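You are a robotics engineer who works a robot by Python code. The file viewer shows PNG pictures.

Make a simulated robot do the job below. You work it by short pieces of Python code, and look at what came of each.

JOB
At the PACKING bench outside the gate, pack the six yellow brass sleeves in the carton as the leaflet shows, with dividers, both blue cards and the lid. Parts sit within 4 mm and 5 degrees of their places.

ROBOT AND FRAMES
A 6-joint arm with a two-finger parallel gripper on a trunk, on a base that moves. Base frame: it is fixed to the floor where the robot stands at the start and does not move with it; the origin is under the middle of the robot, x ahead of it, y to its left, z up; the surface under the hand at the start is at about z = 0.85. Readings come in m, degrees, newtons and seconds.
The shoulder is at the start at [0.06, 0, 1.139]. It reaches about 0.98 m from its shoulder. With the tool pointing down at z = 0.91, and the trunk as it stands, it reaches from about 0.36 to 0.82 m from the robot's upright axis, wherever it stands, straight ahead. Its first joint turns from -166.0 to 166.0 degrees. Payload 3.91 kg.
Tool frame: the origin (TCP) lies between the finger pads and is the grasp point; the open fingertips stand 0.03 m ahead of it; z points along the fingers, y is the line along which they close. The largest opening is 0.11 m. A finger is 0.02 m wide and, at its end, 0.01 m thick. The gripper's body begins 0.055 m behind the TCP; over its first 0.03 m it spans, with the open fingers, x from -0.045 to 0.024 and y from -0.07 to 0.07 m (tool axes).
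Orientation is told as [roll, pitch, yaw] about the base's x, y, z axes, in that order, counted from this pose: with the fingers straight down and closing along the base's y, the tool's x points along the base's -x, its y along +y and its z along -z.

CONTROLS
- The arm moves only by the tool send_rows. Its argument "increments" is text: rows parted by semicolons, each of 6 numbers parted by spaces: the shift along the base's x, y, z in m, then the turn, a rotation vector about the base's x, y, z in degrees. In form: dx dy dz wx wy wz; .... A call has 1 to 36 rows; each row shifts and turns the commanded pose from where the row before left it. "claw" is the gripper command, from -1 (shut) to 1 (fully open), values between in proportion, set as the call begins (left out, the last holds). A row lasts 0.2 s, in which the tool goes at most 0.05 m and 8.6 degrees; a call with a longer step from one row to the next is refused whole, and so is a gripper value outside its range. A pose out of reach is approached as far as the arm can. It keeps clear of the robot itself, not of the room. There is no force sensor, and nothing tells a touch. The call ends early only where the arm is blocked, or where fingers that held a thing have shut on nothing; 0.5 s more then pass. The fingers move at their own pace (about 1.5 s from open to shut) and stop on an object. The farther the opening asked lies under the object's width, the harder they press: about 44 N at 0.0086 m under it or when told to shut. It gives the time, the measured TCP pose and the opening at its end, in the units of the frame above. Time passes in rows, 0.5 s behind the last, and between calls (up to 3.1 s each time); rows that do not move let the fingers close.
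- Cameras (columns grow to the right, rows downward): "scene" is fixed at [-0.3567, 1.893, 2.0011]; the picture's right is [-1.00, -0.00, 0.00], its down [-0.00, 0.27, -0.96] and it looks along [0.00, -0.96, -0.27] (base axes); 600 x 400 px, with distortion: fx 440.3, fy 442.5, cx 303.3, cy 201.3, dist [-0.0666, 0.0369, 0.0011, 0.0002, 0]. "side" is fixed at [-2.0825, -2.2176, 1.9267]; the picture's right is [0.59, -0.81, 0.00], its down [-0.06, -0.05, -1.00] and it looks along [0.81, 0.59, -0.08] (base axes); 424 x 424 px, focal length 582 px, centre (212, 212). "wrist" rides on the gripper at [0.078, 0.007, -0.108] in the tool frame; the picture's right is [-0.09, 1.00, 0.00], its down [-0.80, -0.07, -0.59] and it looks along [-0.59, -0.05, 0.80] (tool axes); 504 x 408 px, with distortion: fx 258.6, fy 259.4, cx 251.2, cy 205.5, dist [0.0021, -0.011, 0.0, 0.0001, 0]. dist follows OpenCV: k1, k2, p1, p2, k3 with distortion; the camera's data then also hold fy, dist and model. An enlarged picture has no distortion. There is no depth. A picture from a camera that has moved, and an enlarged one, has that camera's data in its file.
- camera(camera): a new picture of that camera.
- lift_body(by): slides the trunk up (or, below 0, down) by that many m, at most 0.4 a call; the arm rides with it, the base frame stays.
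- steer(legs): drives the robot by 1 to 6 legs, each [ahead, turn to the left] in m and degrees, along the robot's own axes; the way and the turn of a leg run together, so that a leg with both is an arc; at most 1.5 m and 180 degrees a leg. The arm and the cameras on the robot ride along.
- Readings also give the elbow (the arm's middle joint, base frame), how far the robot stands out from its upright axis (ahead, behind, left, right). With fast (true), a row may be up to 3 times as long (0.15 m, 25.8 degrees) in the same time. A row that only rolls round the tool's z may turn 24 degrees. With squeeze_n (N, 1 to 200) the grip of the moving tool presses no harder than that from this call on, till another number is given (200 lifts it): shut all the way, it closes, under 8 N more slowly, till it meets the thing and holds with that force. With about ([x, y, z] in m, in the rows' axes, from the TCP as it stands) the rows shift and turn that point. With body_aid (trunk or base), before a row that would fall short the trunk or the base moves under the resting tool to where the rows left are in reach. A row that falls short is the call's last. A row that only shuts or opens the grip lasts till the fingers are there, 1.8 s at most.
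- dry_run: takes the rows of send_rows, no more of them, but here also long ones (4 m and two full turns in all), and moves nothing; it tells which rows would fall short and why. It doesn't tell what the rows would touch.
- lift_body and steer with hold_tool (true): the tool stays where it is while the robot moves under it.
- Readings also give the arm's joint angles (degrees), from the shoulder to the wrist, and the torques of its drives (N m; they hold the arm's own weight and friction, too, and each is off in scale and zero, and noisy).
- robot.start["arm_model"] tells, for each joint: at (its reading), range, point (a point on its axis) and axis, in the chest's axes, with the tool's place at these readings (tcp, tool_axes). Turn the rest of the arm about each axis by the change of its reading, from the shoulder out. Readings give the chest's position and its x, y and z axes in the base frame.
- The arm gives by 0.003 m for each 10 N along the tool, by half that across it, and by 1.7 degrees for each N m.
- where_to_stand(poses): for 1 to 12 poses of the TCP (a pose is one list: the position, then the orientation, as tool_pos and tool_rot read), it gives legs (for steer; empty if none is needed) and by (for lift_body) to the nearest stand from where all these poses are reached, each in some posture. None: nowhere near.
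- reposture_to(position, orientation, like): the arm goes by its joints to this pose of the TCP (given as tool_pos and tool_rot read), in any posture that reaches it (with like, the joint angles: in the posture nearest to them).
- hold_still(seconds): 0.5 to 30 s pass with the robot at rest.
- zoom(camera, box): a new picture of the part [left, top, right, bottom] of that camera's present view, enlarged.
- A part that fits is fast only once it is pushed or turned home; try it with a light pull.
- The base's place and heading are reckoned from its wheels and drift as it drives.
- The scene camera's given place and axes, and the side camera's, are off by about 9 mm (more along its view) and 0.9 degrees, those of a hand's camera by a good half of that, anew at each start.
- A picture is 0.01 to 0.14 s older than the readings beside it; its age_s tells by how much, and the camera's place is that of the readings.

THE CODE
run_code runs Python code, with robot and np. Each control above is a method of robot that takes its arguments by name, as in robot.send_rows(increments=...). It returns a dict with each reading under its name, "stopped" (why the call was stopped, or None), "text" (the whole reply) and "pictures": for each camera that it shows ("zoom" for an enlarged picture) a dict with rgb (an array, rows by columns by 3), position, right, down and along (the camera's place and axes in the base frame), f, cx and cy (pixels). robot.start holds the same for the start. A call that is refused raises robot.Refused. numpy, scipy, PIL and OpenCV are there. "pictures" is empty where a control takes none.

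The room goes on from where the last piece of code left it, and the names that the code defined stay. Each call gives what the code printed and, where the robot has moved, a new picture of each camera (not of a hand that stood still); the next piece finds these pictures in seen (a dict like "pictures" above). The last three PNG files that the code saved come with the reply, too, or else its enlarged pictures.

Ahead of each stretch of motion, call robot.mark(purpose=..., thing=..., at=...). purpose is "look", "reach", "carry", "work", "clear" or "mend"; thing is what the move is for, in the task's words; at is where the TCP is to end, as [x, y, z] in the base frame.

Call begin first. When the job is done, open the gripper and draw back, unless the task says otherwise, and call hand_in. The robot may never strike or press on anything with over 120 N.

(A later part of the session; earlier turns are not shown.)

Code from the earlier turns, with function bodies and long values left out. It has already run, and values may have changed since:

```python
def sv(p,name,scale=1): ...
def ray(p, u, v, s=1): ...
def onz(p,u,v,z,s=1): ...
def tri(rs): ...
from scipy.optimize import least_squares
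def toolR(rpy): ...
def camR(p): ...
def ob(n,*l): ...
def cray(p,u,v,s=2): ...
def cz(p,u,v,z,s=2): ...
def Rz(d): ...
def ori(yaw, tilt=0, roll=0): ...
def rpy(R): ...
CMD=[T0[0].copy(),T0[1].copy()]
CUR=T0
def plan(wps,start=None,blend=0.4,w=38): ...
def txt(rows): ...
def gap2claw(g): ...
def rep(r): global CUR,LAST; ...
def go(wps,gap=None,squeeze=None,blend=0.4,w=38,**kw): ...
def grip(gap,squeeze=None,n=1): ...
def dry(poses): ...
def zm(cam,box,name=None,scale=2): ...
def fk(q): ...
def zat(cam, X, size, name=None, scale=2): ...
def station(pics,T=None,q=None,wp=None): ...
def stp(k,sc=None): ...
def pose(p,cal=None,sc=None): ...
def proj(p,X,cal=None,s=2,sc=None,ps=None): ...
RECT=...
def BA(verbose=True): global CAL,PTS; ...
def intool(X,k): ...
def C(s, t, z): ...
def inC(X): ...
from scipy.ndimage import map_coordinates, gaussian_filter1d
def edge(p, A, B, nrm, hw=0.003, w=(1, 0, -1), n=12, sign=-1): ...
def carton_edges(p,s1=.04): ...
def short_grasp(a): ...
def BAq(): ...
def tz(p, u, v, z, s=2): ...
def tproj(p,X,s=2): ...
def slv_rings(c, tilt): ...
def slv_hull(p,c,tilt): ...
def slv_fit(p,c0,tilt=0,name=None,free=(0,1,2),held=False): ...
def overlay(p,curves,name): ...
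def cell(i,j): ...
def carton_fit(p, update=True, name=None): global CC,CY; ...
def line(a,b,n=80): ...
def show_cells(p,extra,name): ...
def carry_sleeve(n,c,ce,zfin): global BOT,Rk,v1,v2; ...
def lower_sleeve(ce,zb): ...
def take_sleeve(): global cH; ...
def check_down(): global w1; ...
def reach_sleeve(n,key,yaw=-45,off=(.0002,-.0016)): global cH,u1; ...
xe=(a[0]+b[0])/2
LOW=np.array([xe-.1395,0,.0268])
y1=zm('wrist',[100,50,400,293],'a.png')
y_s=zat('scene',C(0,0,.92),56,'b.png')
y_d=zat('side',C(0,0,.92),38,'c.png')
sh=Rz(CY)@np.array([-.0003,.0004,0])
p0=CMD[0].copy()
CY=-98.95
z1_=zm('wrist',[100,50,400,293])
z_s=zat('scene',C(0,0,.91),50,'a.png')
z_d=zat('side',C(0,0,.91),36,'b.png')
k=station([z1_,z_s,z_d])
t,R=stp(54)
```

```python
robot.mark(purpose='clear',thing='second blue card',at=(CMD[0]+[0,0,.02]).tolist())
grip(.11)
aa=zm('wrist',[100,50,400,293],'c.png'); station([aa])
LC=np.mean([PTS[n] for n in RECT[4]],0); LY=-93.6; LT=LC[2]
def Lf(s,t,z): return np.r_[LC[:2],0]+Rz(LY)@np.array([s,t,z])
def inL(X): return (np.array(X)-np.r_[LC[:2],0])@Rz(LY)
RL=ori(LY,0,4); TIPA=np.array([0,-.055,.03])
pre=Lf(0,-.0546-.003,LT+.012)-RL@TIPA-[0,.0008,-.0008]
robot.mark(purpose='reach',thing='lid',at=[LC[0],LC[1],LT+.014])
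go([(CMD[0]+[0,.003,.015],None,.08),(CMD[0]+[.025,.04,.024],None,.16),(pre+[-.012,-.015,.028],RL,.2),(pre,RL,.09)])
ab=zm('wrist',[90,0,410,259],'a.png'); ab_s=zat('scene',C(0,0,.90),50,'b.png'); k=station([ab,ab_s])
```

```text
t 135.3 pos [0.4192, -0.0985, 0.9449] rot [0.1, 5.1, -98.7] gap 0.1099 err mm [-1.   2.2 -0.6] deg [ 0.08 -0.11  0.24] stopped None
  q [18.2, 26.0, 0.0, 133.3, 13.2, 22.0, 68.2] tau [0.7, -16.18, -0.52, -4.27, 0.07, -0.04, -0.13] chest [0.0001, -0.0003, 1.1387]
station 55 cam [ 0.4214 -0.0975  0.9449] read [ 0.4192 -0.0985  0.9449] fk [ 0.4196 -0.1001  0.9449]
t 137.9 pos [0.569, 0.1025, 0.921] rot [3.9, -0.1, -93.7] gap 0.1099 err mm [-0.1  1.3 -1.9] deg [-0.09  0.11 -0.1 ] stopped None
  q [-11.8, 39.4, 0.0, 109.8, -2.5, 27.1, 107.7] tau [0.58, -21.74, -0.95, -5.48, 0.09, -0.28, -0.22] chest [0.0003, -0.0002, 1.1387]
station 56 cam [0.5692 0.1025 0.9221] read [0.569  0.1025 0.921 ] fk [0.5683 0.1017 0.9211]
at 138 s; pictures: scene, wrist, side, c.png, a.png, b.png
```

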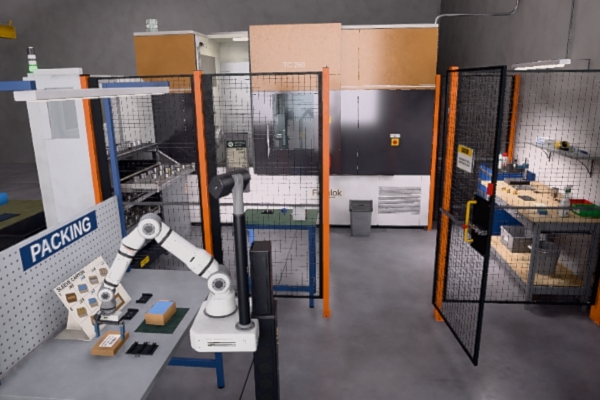

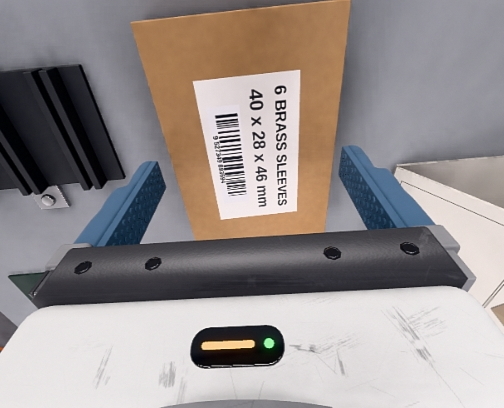

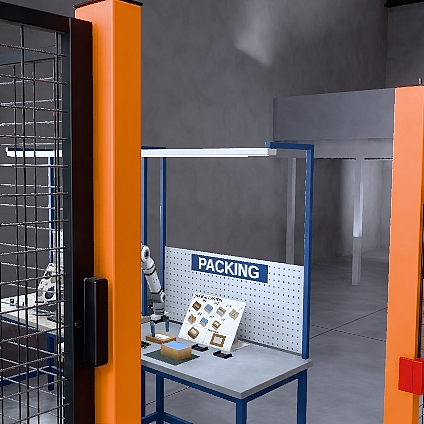

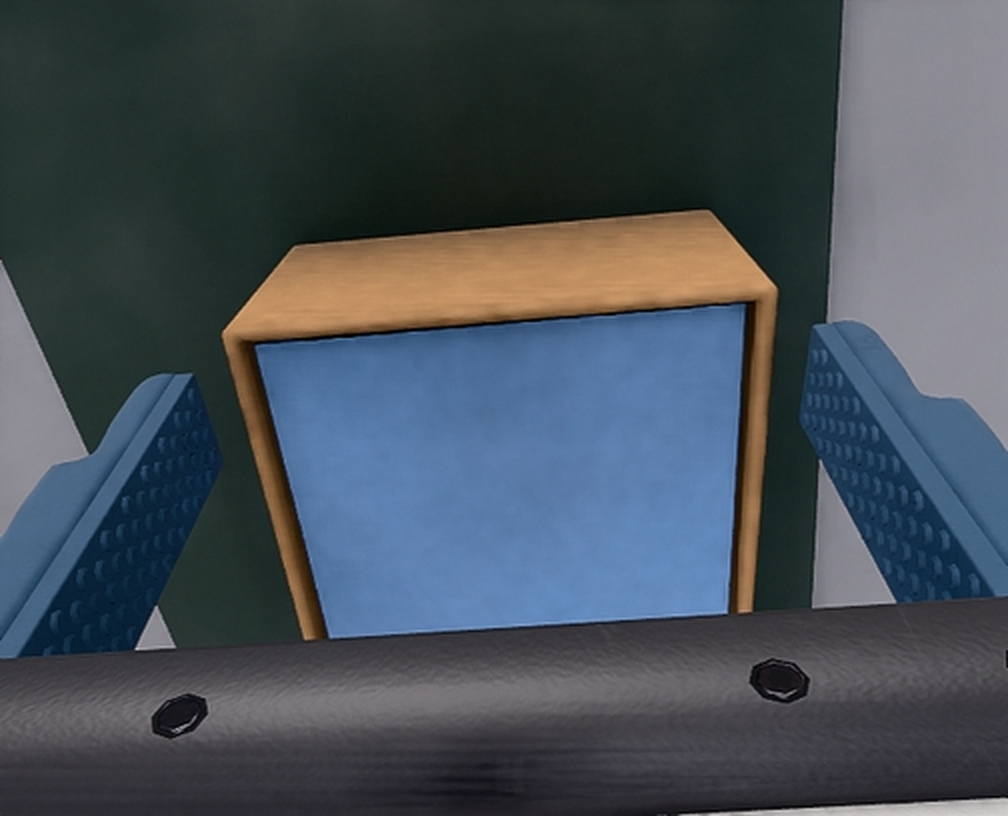

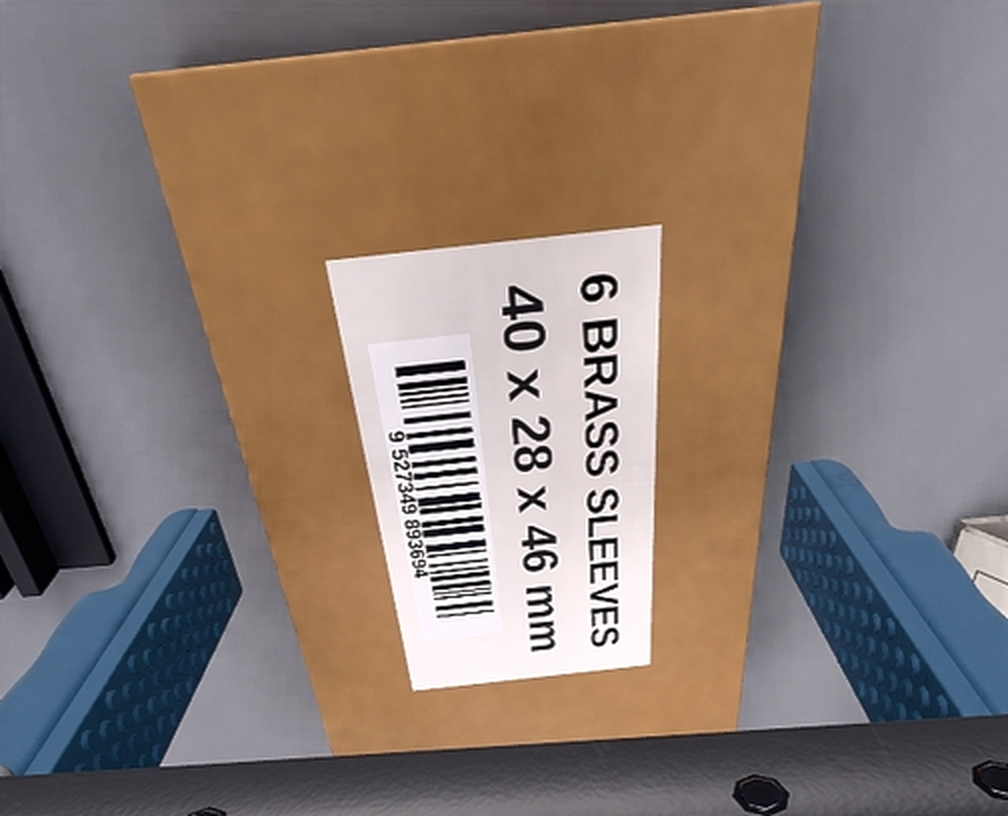

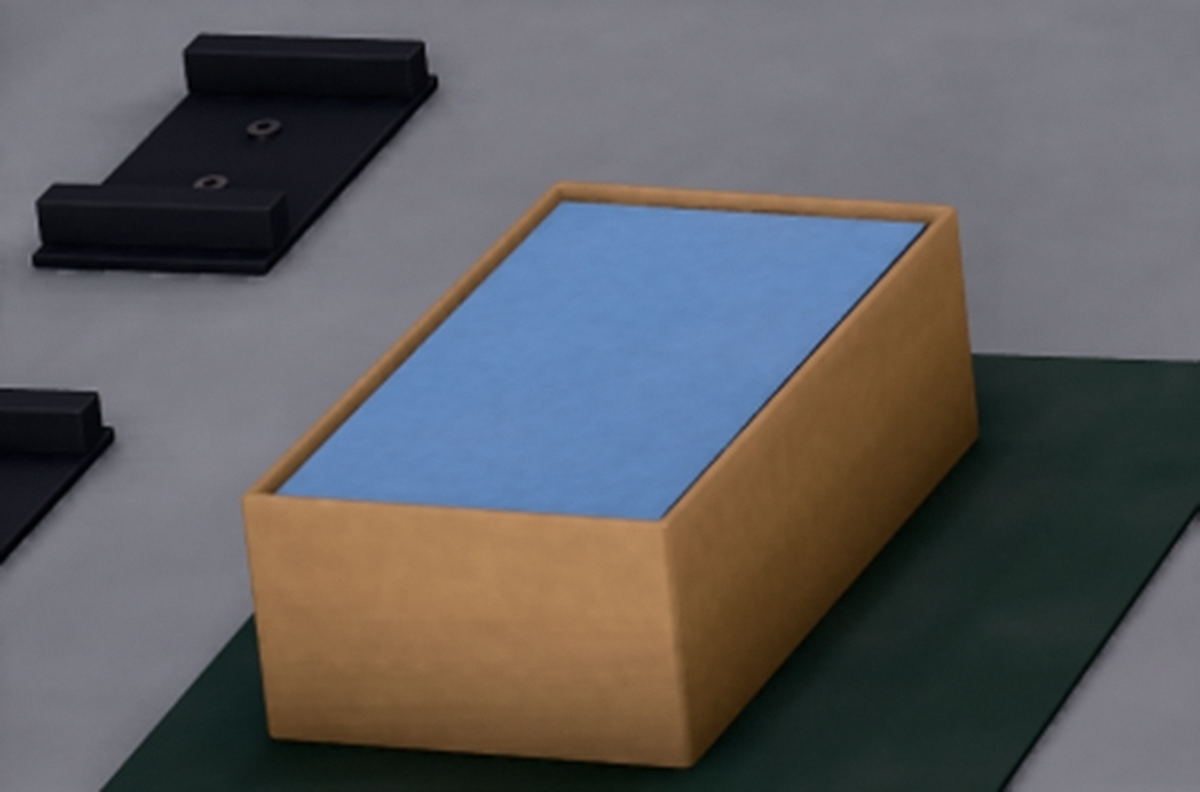

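```python
ob('lab_np',(ab,326,261));ob('lab_fp',(ab,662,225));ob('lab_fm',(ab,650,664));ob('lab_nm',(ab,413,690));ob('lid_np',(ab,131,77));ob('lid_fp',(ab,821,3));ob('rk_b',(ab,115,563))
BAq()
k=ab['st']; t,R=stp(k); print(t,rpy(R))
LT=np.mean([PTS[n][2] for n in RECT[4]]); print(LT)
ls,lt=Rz(LY)[:,0],Rz(LY)[:,1]
a=inL(edge(ab,Lf(-.07,-.0546,LT),Lf(.06,-.0546,LT),-lt)); b=inL(edge(ab,Lf(-.07,.0546,LT),Lf(.06,.0546,LT),lt)); c=inL(edge(ab,Lf(-.0787,-.045,LT),Lf(-.0787,.03,LT),-ls,hw=.002))
print(np.round(a[:,1]*1e3,1),np.round(b[:,1]*1e3,1),(b-a)[:,1].mean(),np.round(c[:,0]*1e3,1))
print('label',[np.round(inL(cz(ab,u,v,LT))[:2]*1e3,1) for u,v in[(326,261),(662,225),(650,664),(413,690)]])
print('tips',inL(t+R@TIPA),inL(t+R@[0,.055,.03]))
```

```text
cost 83.50647477207892 646 243
wrist [ 0.0001  0.0022 -0.0042] [-0.515   0.1834 -0.0959]
wrist sd [0.0001 0.0003 0.0005] [0.0702 0.0441 0.0413]
out lid_np scene 7 [-2.0903 -0.4352]
out lid_fp scene 7 [-0.1406 -2.6303]
out tab_b wrist 8 [-2.2783 -0.1503]
lid_fp centre [0.574  0.1017 0.8762] L 0.1575 W 0.1093 yaw -93.66
[0.5684 0.1021 0.9215] [  3.8753  -0.0994 -93.6159]
0.8762418147102394
[-54.5 -54.6 -54.5 -54.5 -54.5 -54.5 -54.5 -54.5 -54.5 -54.4 -54.4 -54.5] [54.8 54.8 54.9 54.8 54.8 54.8 54.8 54.7 54.8 54.8 54.8 54.7] 0.10932083333333326 [-79.2 -79.1 -79.2 -79.2 -79.2 -79.2 -79.2 -79.2 -79.2 -79.2 -79.2 -79.2]
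label [array([-49.7, -29.8]), array([-49.7,  30.5]), array([50.5, 30.5]), array([ 50.5, -29.9])]
tips [-0.     -0.0583  0.8879] [-0.      0.0514  0.8953]
at 138 s; pictures: none, as the robot has not moved
```

```python
offL=CMD[0]-stp(ab['st'])[0]; print(offL)
def LP(t_,z_,roll): 
    R=ori(LY,0,roll); return Lf(0,t_,LT+z_)-R@TIPA+offL,R
go([(*LP(-.0572,-.0036,4),.035),(*LP(-.0533,-.004,3.8),.012),(*LP(-.0518,-.0048,.7),.004)],blend=.2,w=6)
ac=zm('wrist',[90,0,410,259],'a.png'); ac_s=zat('scene',Lf(0,0,.88),50,'b.png'); ac2=zm('wrist',[300,120,400,201],'c.png'); k=station([ac,ac_s,ac2])
t,R=stp(k); print('tips',inL(t+R@TIPA),inL(t+R@[0,.055,.03]))
```

```text
[ 0.0007 -0.0009  0.0014]
t 140.6 pos [0.5786, 0.1018, 0.9029] rot [0.6, 0.0, -93.7] gap 0.1099 err mm [ 1.2  1.2 -0.6] deg [ 0.01  0.1  -0.1 ] stopped None
  q [-11.2, 43.2, 0.0, 105.7, -0.4, 30.5, 105.2] tau [0.17, -22.2, -0.69, -5.93, -0.06, -0.06, -0.16] chest [0.0002, -0.0001, 1.1387]
station 57 cam [0.5777 0.1024 0.903 ] read [0.5786 0.1018 0.9029] fk [0.5772 0.1013 0.9024]
tips [-0.0004 -0.0507  0.8721] [-0.0003  0.0593  0.8734]
at 141 s; pictures: scene, wrist, side, a.png, b.png, c.png
```

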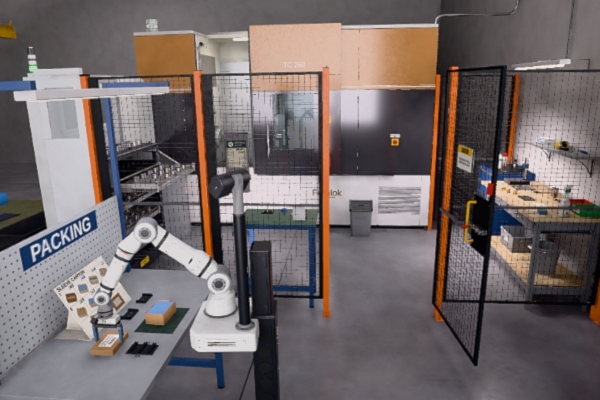

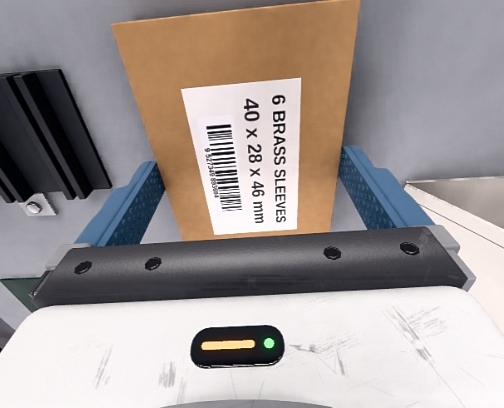

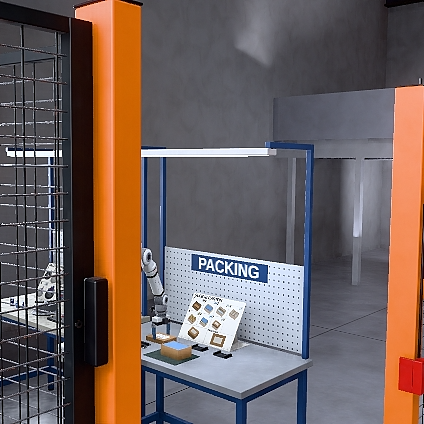

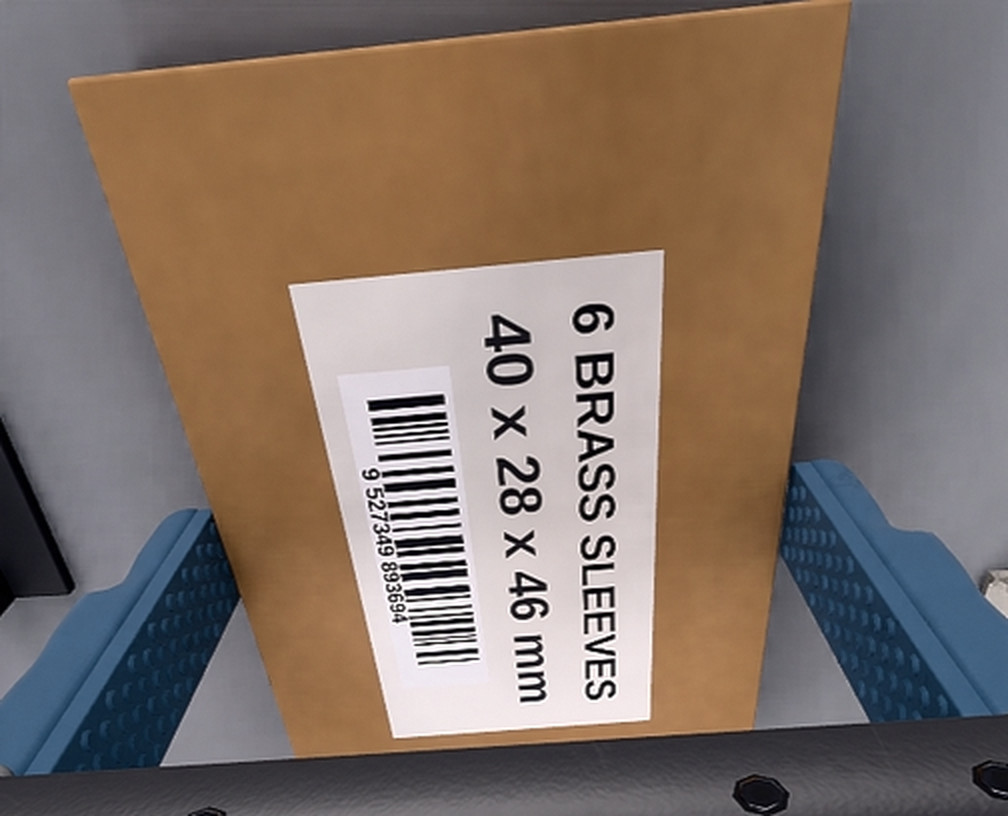

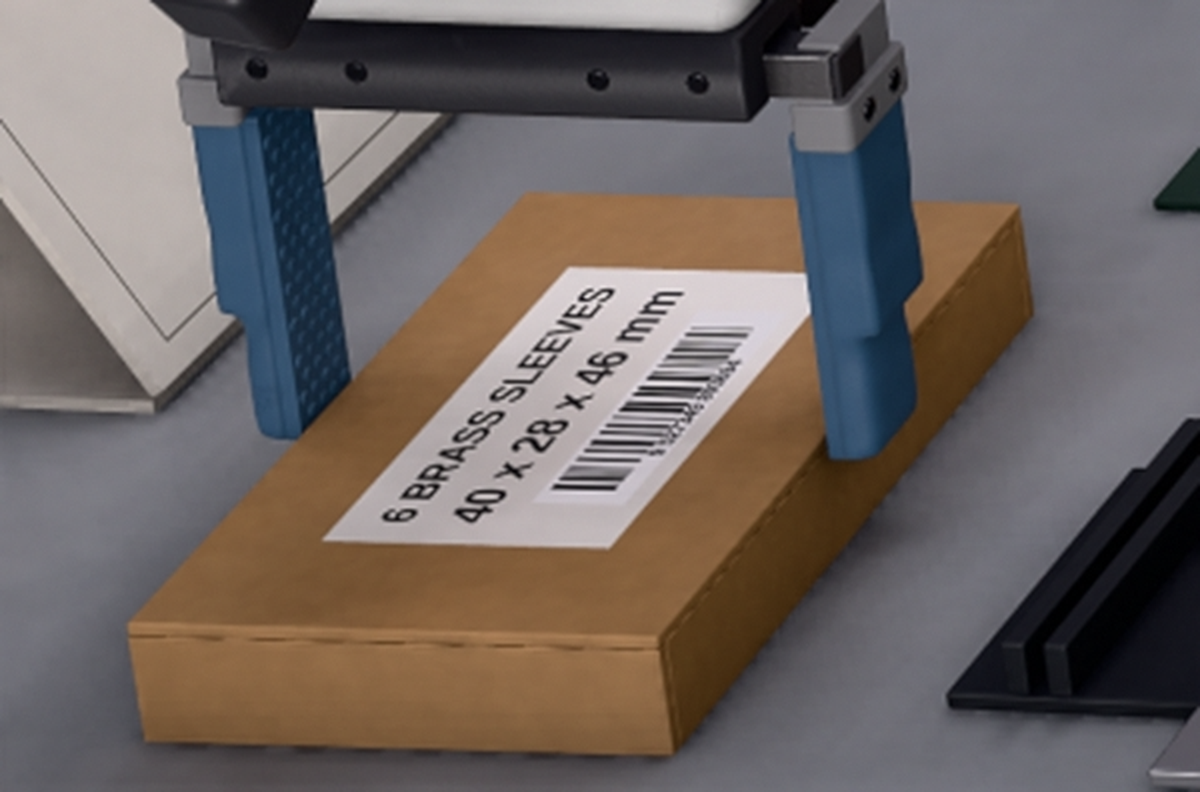

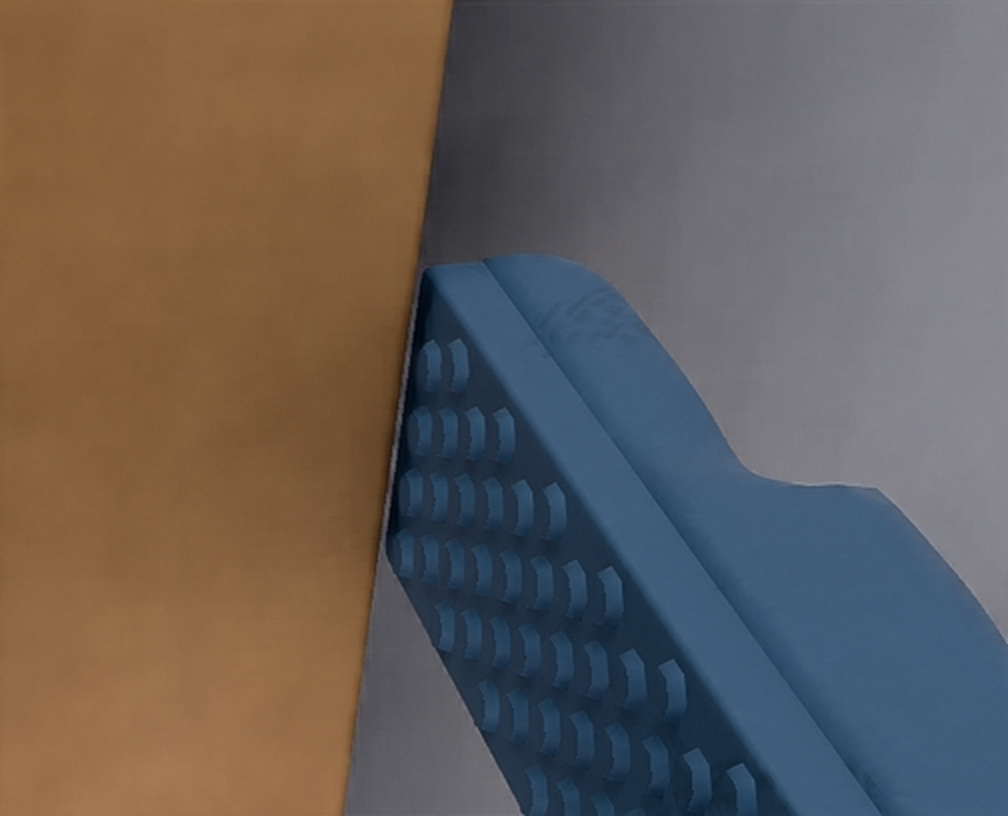

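```python
go([(*LP(-.0521,-.0155,.1),.03)],blend=.2)
assert (CUR[0]-CMD[0])[2]<.0015
grip(0,squeeze=30)
ad=zm('wrist',[70,0,410,275],'a.png'); ad_s=zat('scene',Lf(0,0,.88),50,'b.png'); k=station([ad,ad_s])
```

```text
t 141.4 pos [0.5774, 0.1006, 0.8907] rot [0.1, -0.2, -93.6] gap 0.1099 err mm [ 0.  -0.  -1.5] deg [-0.2   0.01 -0.  ] stopped None
  q [-11.2, 44.6, 0.0, 105.3, -0.3, 30.0, 105.1] tau [0.62, -22.63, -0.7, -5.8, 0.07, -0.17, -0.2] chest [0.0002, -0.0003, 1.1387]
t 142.0 pos [0.5776, 0.1007, 0.8905] rot [0.1, -0.2, -93.6] gap 0.1087 err mm [ 0.2  0.1 -1.7] deg [-0.2   0.01 -0.  ] stopped None
  q [-11.2, 44.6, 0.0, 105.2, -0.3, 30.0, 105.1] tau [0.27, -22.59, -0.85, -5.55, -0.07, -0.15, -0.15] chest [0.0002, -0.0003, 1.1387]
station 58 cam [0.5788 0.1026 0.892 ] read [0.5776 0.1007 0.8905] fk [0.5774 0.1015 0.8915]
at 142 s; pictures: scene, wrist, side, a.png, b.png
```

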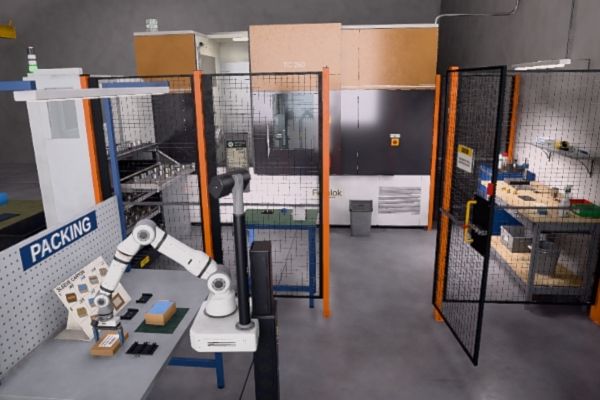

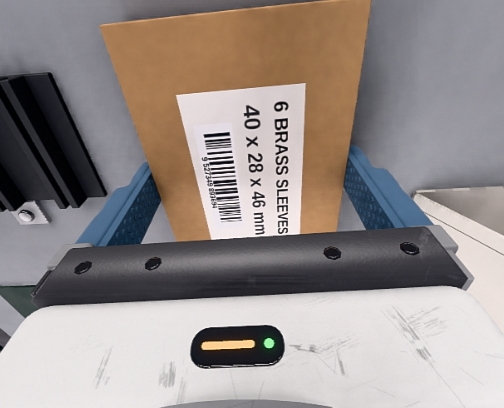

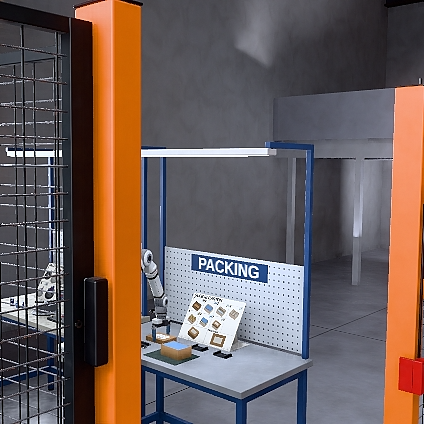

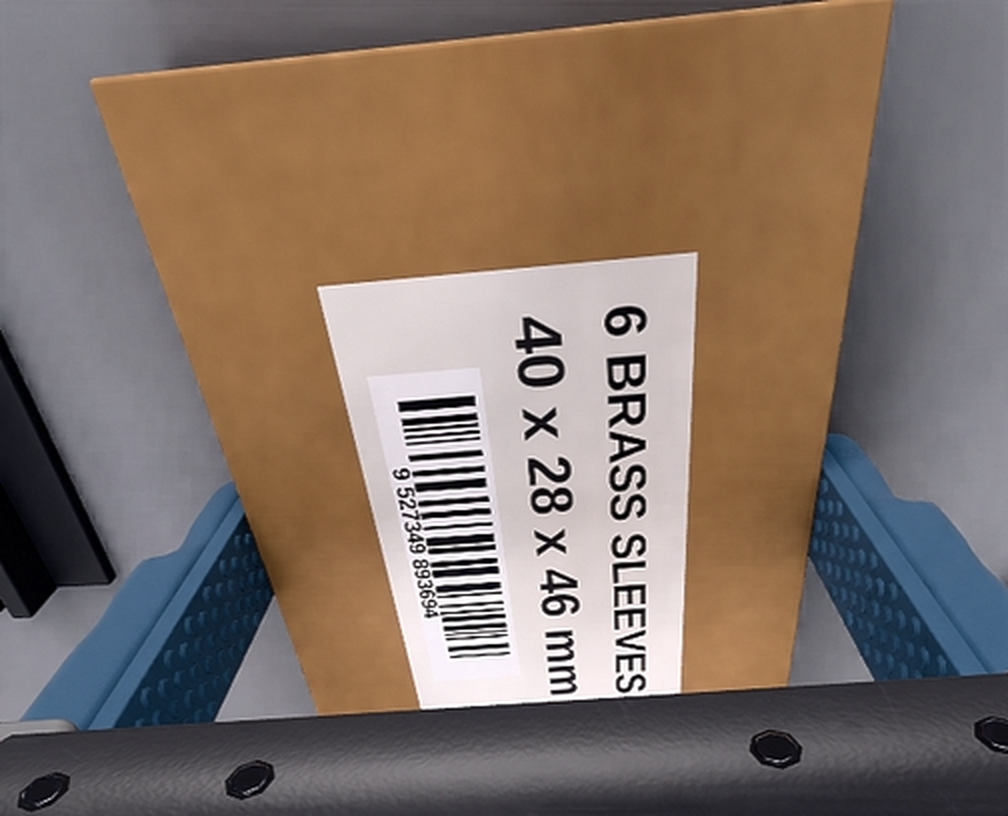

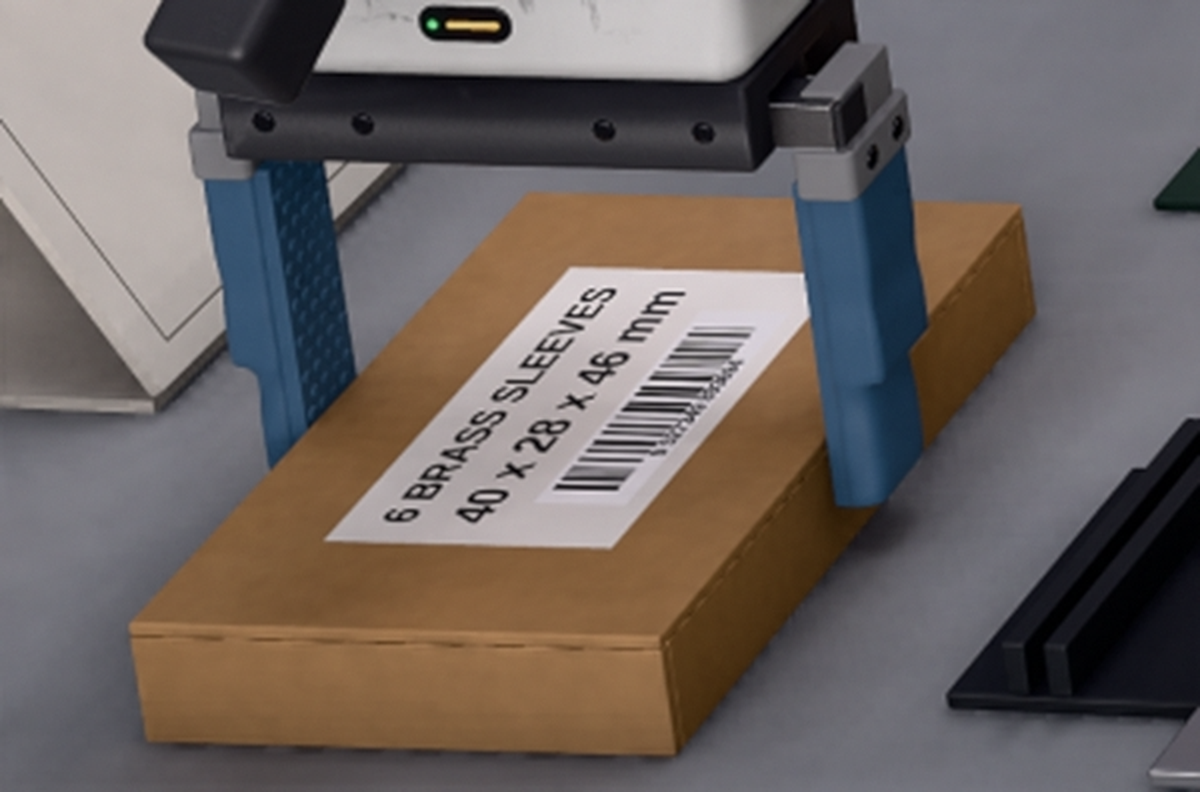

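```python
for z in(.014,.015,.016):
    a,b,c_,d_=[tz(ad,u,v,z) for u,v in[(90,80),(893,2),(318,287),(697,252)]]; print(z,a,b,np.linalg.norm(a-b),(c_+d_)/2,np.linalg.norm(c_-d_))
zl=.0152; xl=(tz(ad,318,287,zl)[0]+tz(ad,697,252,zl)[0])/2-.0498
LB=np.array([xl,0,zl+.026]); print(LB)
CY=-99.0
Rk=ori(CY,0,.1)
pre=C(0,0,.9175)-Rk@LB-[0,.0008,-.0008]; p0=CMD[0].copy(); d=(pre-p0)*[1,1,0]; d/=np.linalg.norm(d)
robot.mark(purpose='carry',thing='lid',at=(pre-[0,0,.028]).tolist())
go([(p0+[0,0,.025],None,.1),(p0+d*.03+[0,0,.075],None,.15),(pre-d*.025+[0,0,.012],Rk,.2),(pre,Rk,.06)])
ae=zm('wrist',[0,0,504,408],'a.png'); ae_s=zat('scene',C(0,0,.905),54,'b.png'); ae_d=zat('side',C(0,0,.905),38,'c.png'); k=station([ae,ae_s,ae_d])
t,R=stp(k); print(inC(t+R@LB),rpy(R))
```

```text
0.014 [ 0.0791 -0.0541  0.014 ] [0.0783 0.0543 0.014 ] 0.10833202866273044 [0.05   0.0001 0.014 ] 0.059759539513732036
0.015 [ 0.0791 -0.0545  0.015 ] [0.0783 0.0546 0.015 ] 0.10918395924034408 [ 0.0498 -0.      0.015 ] 0.060229492672039066
0.016 [ 0.0791 -0.055   0.016 ] [0.0783 0.055  0.016 ] 0.1100358898179577 [ 0.0496 -0.0001  0.016 ] 0.0606994458303461
[-0.      0.      0.0412]
t 145.1 pos [0.4104, -0.1548, 0.9573] rot [0.0, 0.0, -98.7] gap 0.1087 err mm [-0.7  0.3 -2.2] deg [0.02 0.1  0.3 ] stopped None
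  q [23.8, 24.6, 0.0, 131.8, -0.1, 23.6, 75.1] tau [0.39, -15.96, -0.83, -5.05, -0.1, -0.09, -0.14] chest [0.0002, -0.0003, 1.1387]
station 59 cam [ 0.4112 -0.1548  0.9586] read [ 0.4104 -0.1548  0.9573] fk [ 0.411  -0.1553  0.9579]
[ 0.0008 -0.0002  0.9168] [  0.0132  -0.0348 -98.8047]
at 145 s; pictures: scene, wrist, side, a.png, b.png, c.png
```

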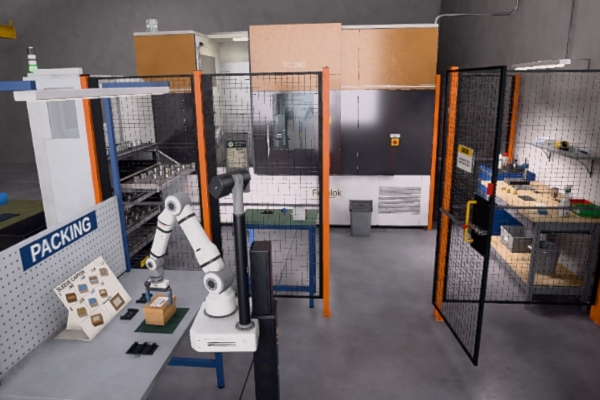

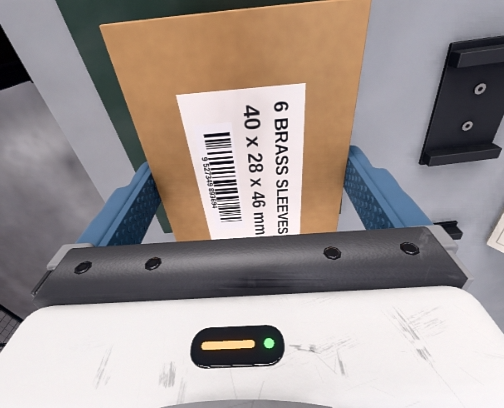

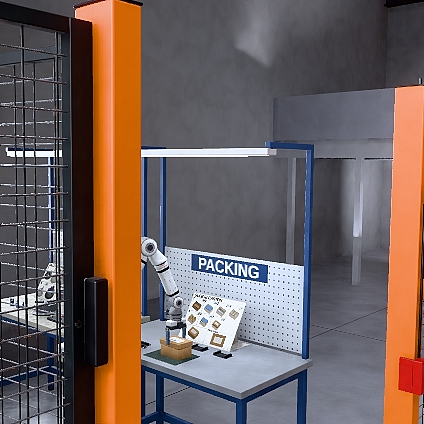

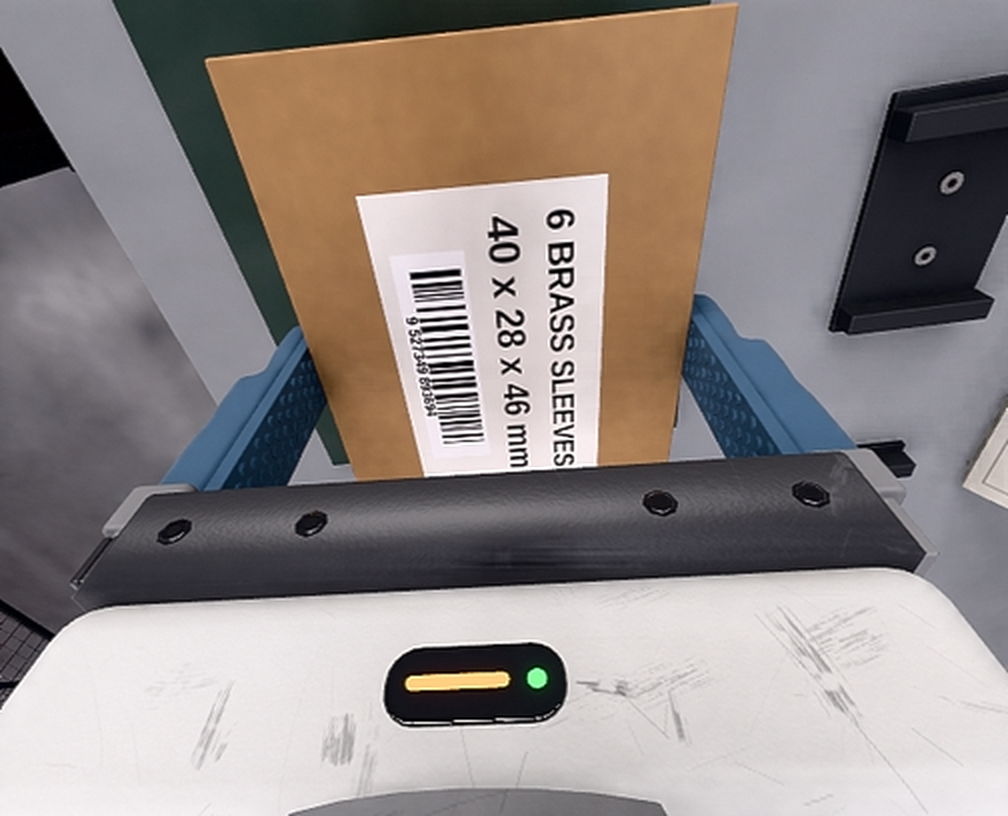

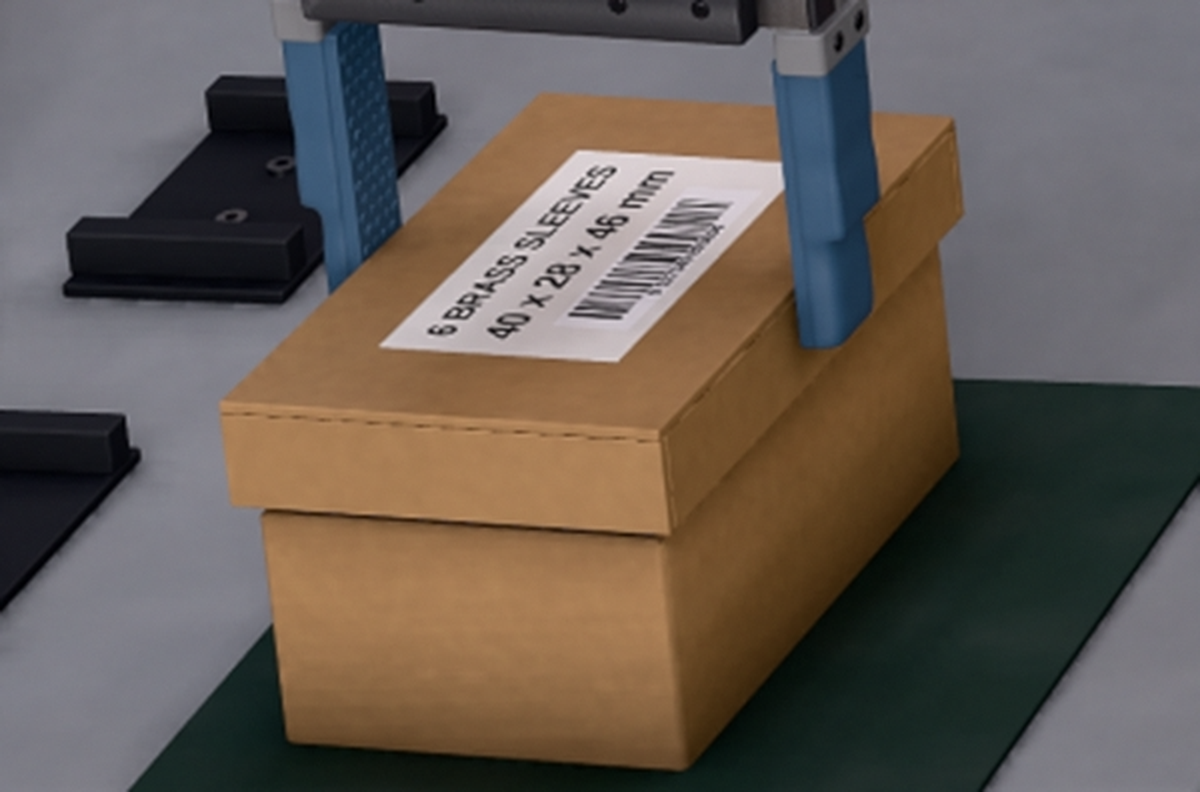

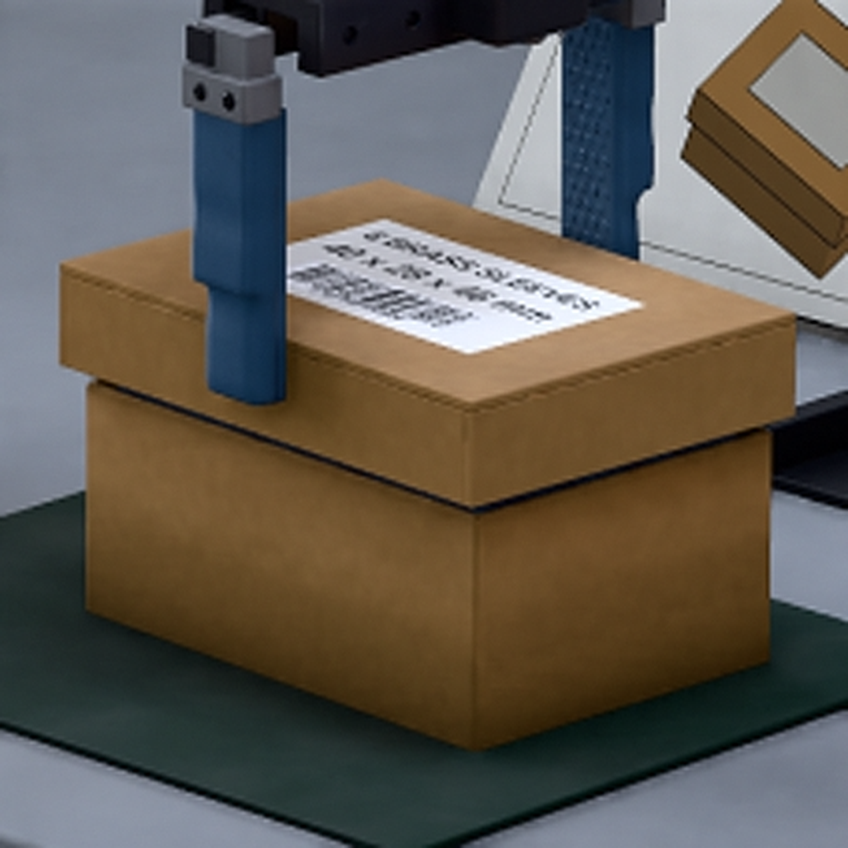

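```python
def img_edge(p,A,B,n=14,hw=5):
    im=np.asarray(p['rgb'],float); a,b=proj(p,A,s=1),proj(p,B,s=1); T=(b-a)/np.linalg.norm(b-a); N=np.array([T[1],-T[0]]); d=np.arange(-hw,hw+.01,.1); E=[]
    for s in np.linspace(0,1,n):
        q=a+(b-a)*s+d[:,None]*N
        g=sum(gaussian_filter1d(map_coordinates(im[...,c],[q[:,1],q[:,0]],order=3),6,order=1)**2 for c in range(3))
        E.append(q[np.argmax(g)])
    return np.array(E)
def boxfit(segs,hs,ht):
    data=[(p,a,b,img_edge(p,C(a[0]*hs,a[1]*ht,a[2]),C(b[0]*hs,b[1]*ht,b[2]))) for p,a,b in segs]
    def f(x):
        r=[]
        for p,a,b,E in data:
            P=[proj(p,C(*(Rz(np.degrees(x[2]))@[q[0]*(hs+x[4]),q[1]*(ht+x[4]),q[2]+x[3]]+[x[0],x[1],0])),s=1) for q in(a,b)]
            T=(P[1]-P[0])/np.linalg.norm(P[1]-P[0]); r+=list((E-P[0])@[T[1],-T[0]])
        return np.array(r)
    r=least_squares(f,np.zeros(5),loss='soft_l1',f_scale=.5,x_scale=1e-3)
    print('s %.2f t %.2f yaw %.2f z %.2f grow %.2f'%(r.x[0]*1e3,r.x[1]*1e3,np.degrees(r.x[2]),r.x[3]*1e3,r.x[4]*1e3),np.round(np.median(r.fun.reshape(len(segs),-1),1),2)); return r.x
def lid_vs_carton(S,D,zb):
    zt=zb+.026; zc=min(zb,.912)-.008
    c=boxfit([(S,(-1,1,.856),(-1,1,zc)),(S,(1,-1,.856),(1,-1,zc)),(D,(-1,-1,.856),(-1,-1,zc)),(D,(1,1,.856),(1,1,zc)),
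      (S,(-1,-.9,.8525),(-1,.9,.8525)),(S,(-.9,-1,.8525),(.9,-1,.8525)),(D,(1,-.9,.8525),(1,.9,.8525)),(D,(-.9,-1,.8525),(.9,-1,.8525))],.075,.0505)
    l=boxfit([(S,(-1,1,zb+.003),(-1,1,zt-.005)),(S,(1,-1,zb+.003),(1,-1,zt-.005)),(D,(-1,-1,zb+.003),(-1,-1,zt-.005)),(D,(1,1,zb+.003),(1,1,zt-.01)),
      (S,(1,-.2,zt),(1,.9,zt)),(S,(-.95,1,zt),(-.4,1,zt)),(S,(.2,1,zt),(.9,1,zt)),(D,(-1,-.9,zt),(-1,-.3,zt)),(D,(-1,.5,zt),(-1,.9,zt)),(D,(-.9,1,zt),(-.2,1,zt)),(D,(.3,1,zt),(.9,1,zt))],.079,.0546)
    print('lid - carton',np.round((l-c)[:2]*1e3,2),round(np.degrees((l-c)[2]),2),'z',round((l-c)[3]*1e3,2)); return l-c
dl=lid_vs_carton(ae_s,ae_d,.9168)
```

```text
s -0.10 t -0.06 yaw 0.30 z 0.26 grow -0.55 [ 0.07  0.02  0.01  0.06 -0.18 -0.01 -0.05 -0.08]
s -0.17 t -0.56 yaw 0.12 z 0.45 grow 0.01 [-0.04  0.17  0.01 -0.03 -0.38  0.08  0.07  0.14  0.01 -0.36 -0.4 ]
lid - carton [-0.07 -0.5 ] -0.18 z 0.19
at 145 s; pictures: none, as the robot has not moved
```

```python
sh=Rz(CY)@np.array([.0001,.0004,0]); p0=CMD[0].copy()
go([(p0+sh-[0,0,.002],ori(CY+.1,0,.1),.012),(p0+sh-[0,0,.0095],None,.015)],blend=.2)
af_s=zat('scene',C(0,0,.905),54,'b.png'); af_d=zat('side',C(0,0,.905),38,'c.png'); k=station([af_s,af_d])
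dl=lid_vs_carton(af_s,af_d,.9075)
```

```text
t 146.4 pos [0.4112, -0.154, 0.9493] rot [0.0, 0.0, -98.7] gap 0.1087 err mm [-0.3  1.2 -0.7] deg [0.02 0.1  0.2 ] stopped None
  q [23.7, 25.8, 0.0, 131.8, -0.1, 22.4, 75.2] tau [0.35, -16.31, -0.86, -4.42, 0.02, -0.15, -0.2] chest [0.0002, -0.0003, 1.1387]
station 60 cam [ 0.4116 -0.1536  0.9501] read [ 0.4112 -0.154   0.9493] fk [ 0.4116 -0.1549  0.9499]
s -0.10 t -0.04 yaw 0.30 z 0.26 grow -0.55 [ 0.1   0.03 -0.01  0.11 -0.17  0.01 -0.09 -0.09]
s -0.34 t -0.16 yaw 0.10 z 1.36 grow 0.02 [-0.    0.06  0.09  0.13 -0.55  0.14  0.16  0.01 -0.13 -0.26 -0.36]
lid - carton [-0.24 -0.12] -0.2 z 1.1
at 146 s; pictures: scene, wrist, side, b.png, c.png
```

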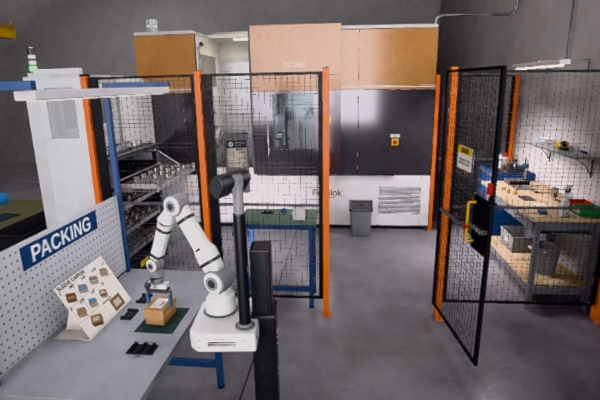

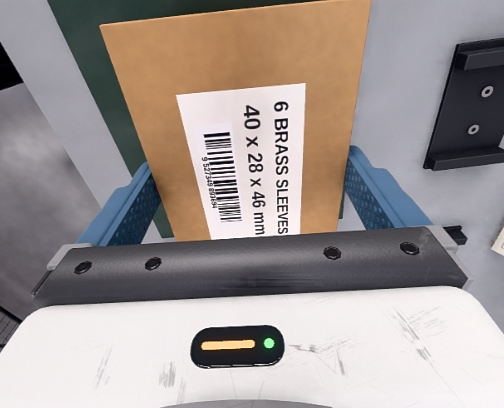

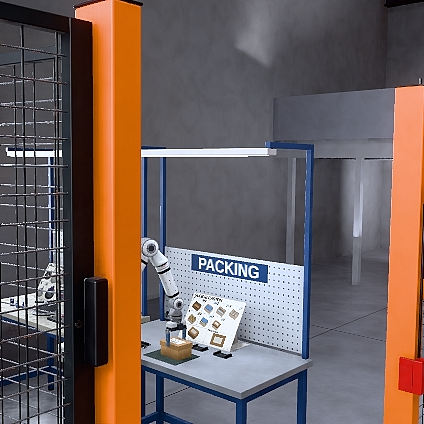

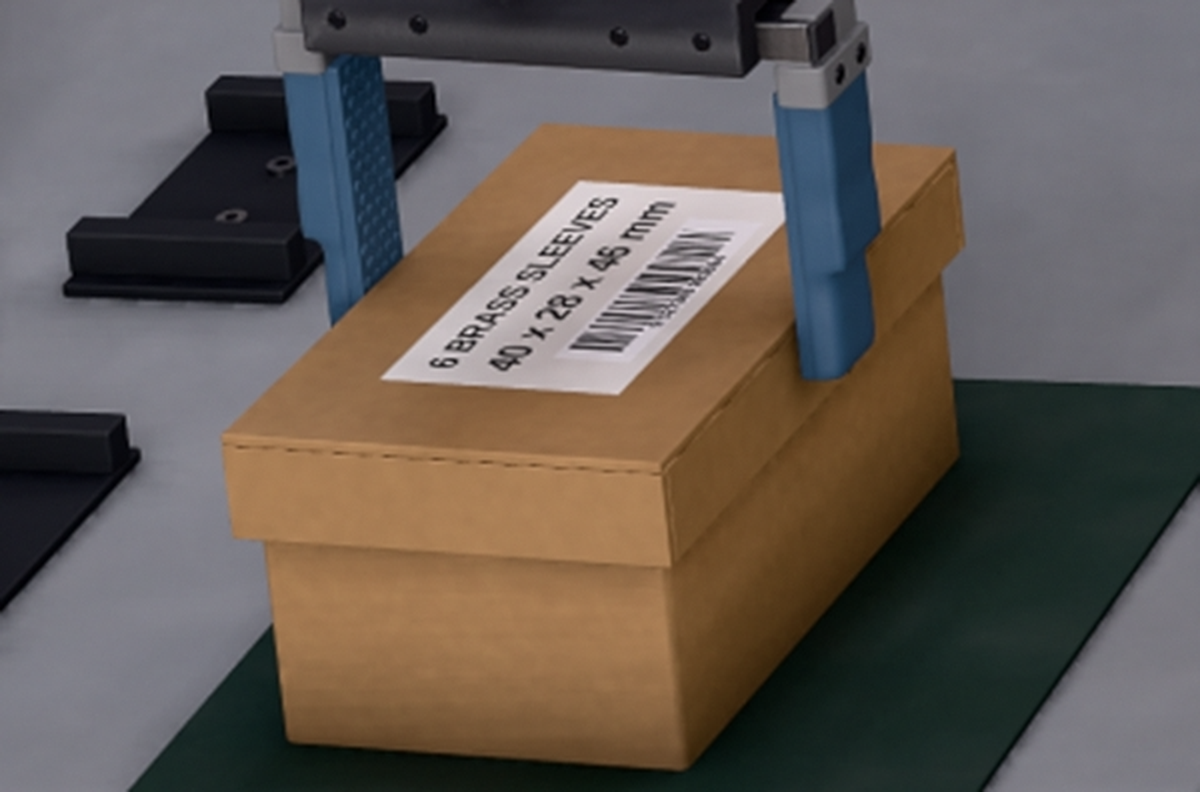

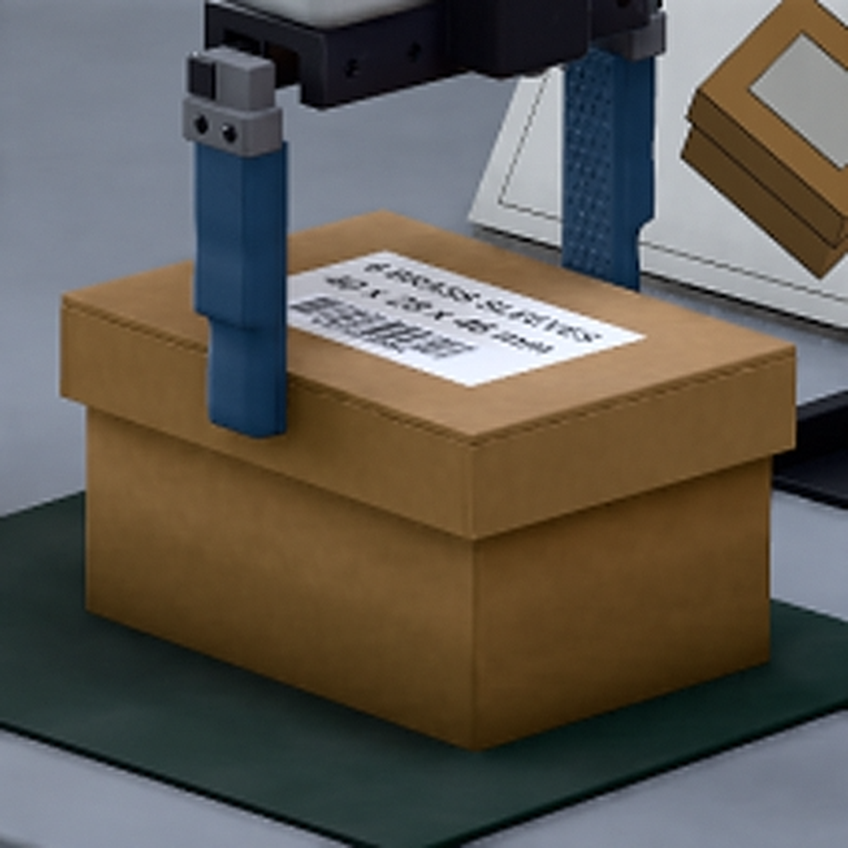

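```python
p0=CMD[0].copy()
robot.mark(purpose='work',thing='lid',at=(p0-[0,0,.02]).tolist())
go([(p0-[0,0,.016],None,.03),(p0-[0,0,.0235],None,.015)],blend=.2)
ag_s=zat('scene',C(0,0,.905),54,'b.png'); ag_d=zat('side',C(0,0,.905),38,'c.png'); ag=zm('wrist',[70,0,410,275],'a.png'); k=station([ag,ag_s,ag_d])
dl=lid_vs_carton(ag_s,ag_d,.8898)
```

```text
t 148.0 pos [0.4112, -0.1537, 0.9287] rot [0.1, -0.1, -98.7] gap 0.1087 err mm [-0.3  1.5  2.2] deg [-0.1   0.02  0.2 ] stopped None
  q [23.6, 28.9, 0.0, 132.0, -0.1, 19.0, 75.3] tau [2.3, -13.31, -0.73, -3.75, -0.16, -0.28, -0.2] chest [-0.0004, 0.0, 1.1389]
station 61 cam [ 0.4098 -0.1522  0.9303] read [ 0.4112 -0.1537  0.9287] fk [ 0.4114 -0.154   0.9286]
s -0.11 t -0.05 yaw 0.30 z 0.20 grow -0.55 [ 0.02  0.01  0.05  0.02 -0.16  0.   -0.08 -0.07]
s -0.97 t -0.45 yaw 0.12 z -1.57 grow -0.00 [ 0.1   0.01 -0.    0.2  -0.5   0.05  0.11 -0.23  0.06 -0.23 -0.2 ]
lid - carton [-0.86 -0.4 ] -0.18 z -1.77
at 148 s; pictures: scene, wrist, side, b.png, c.png, a.png
```

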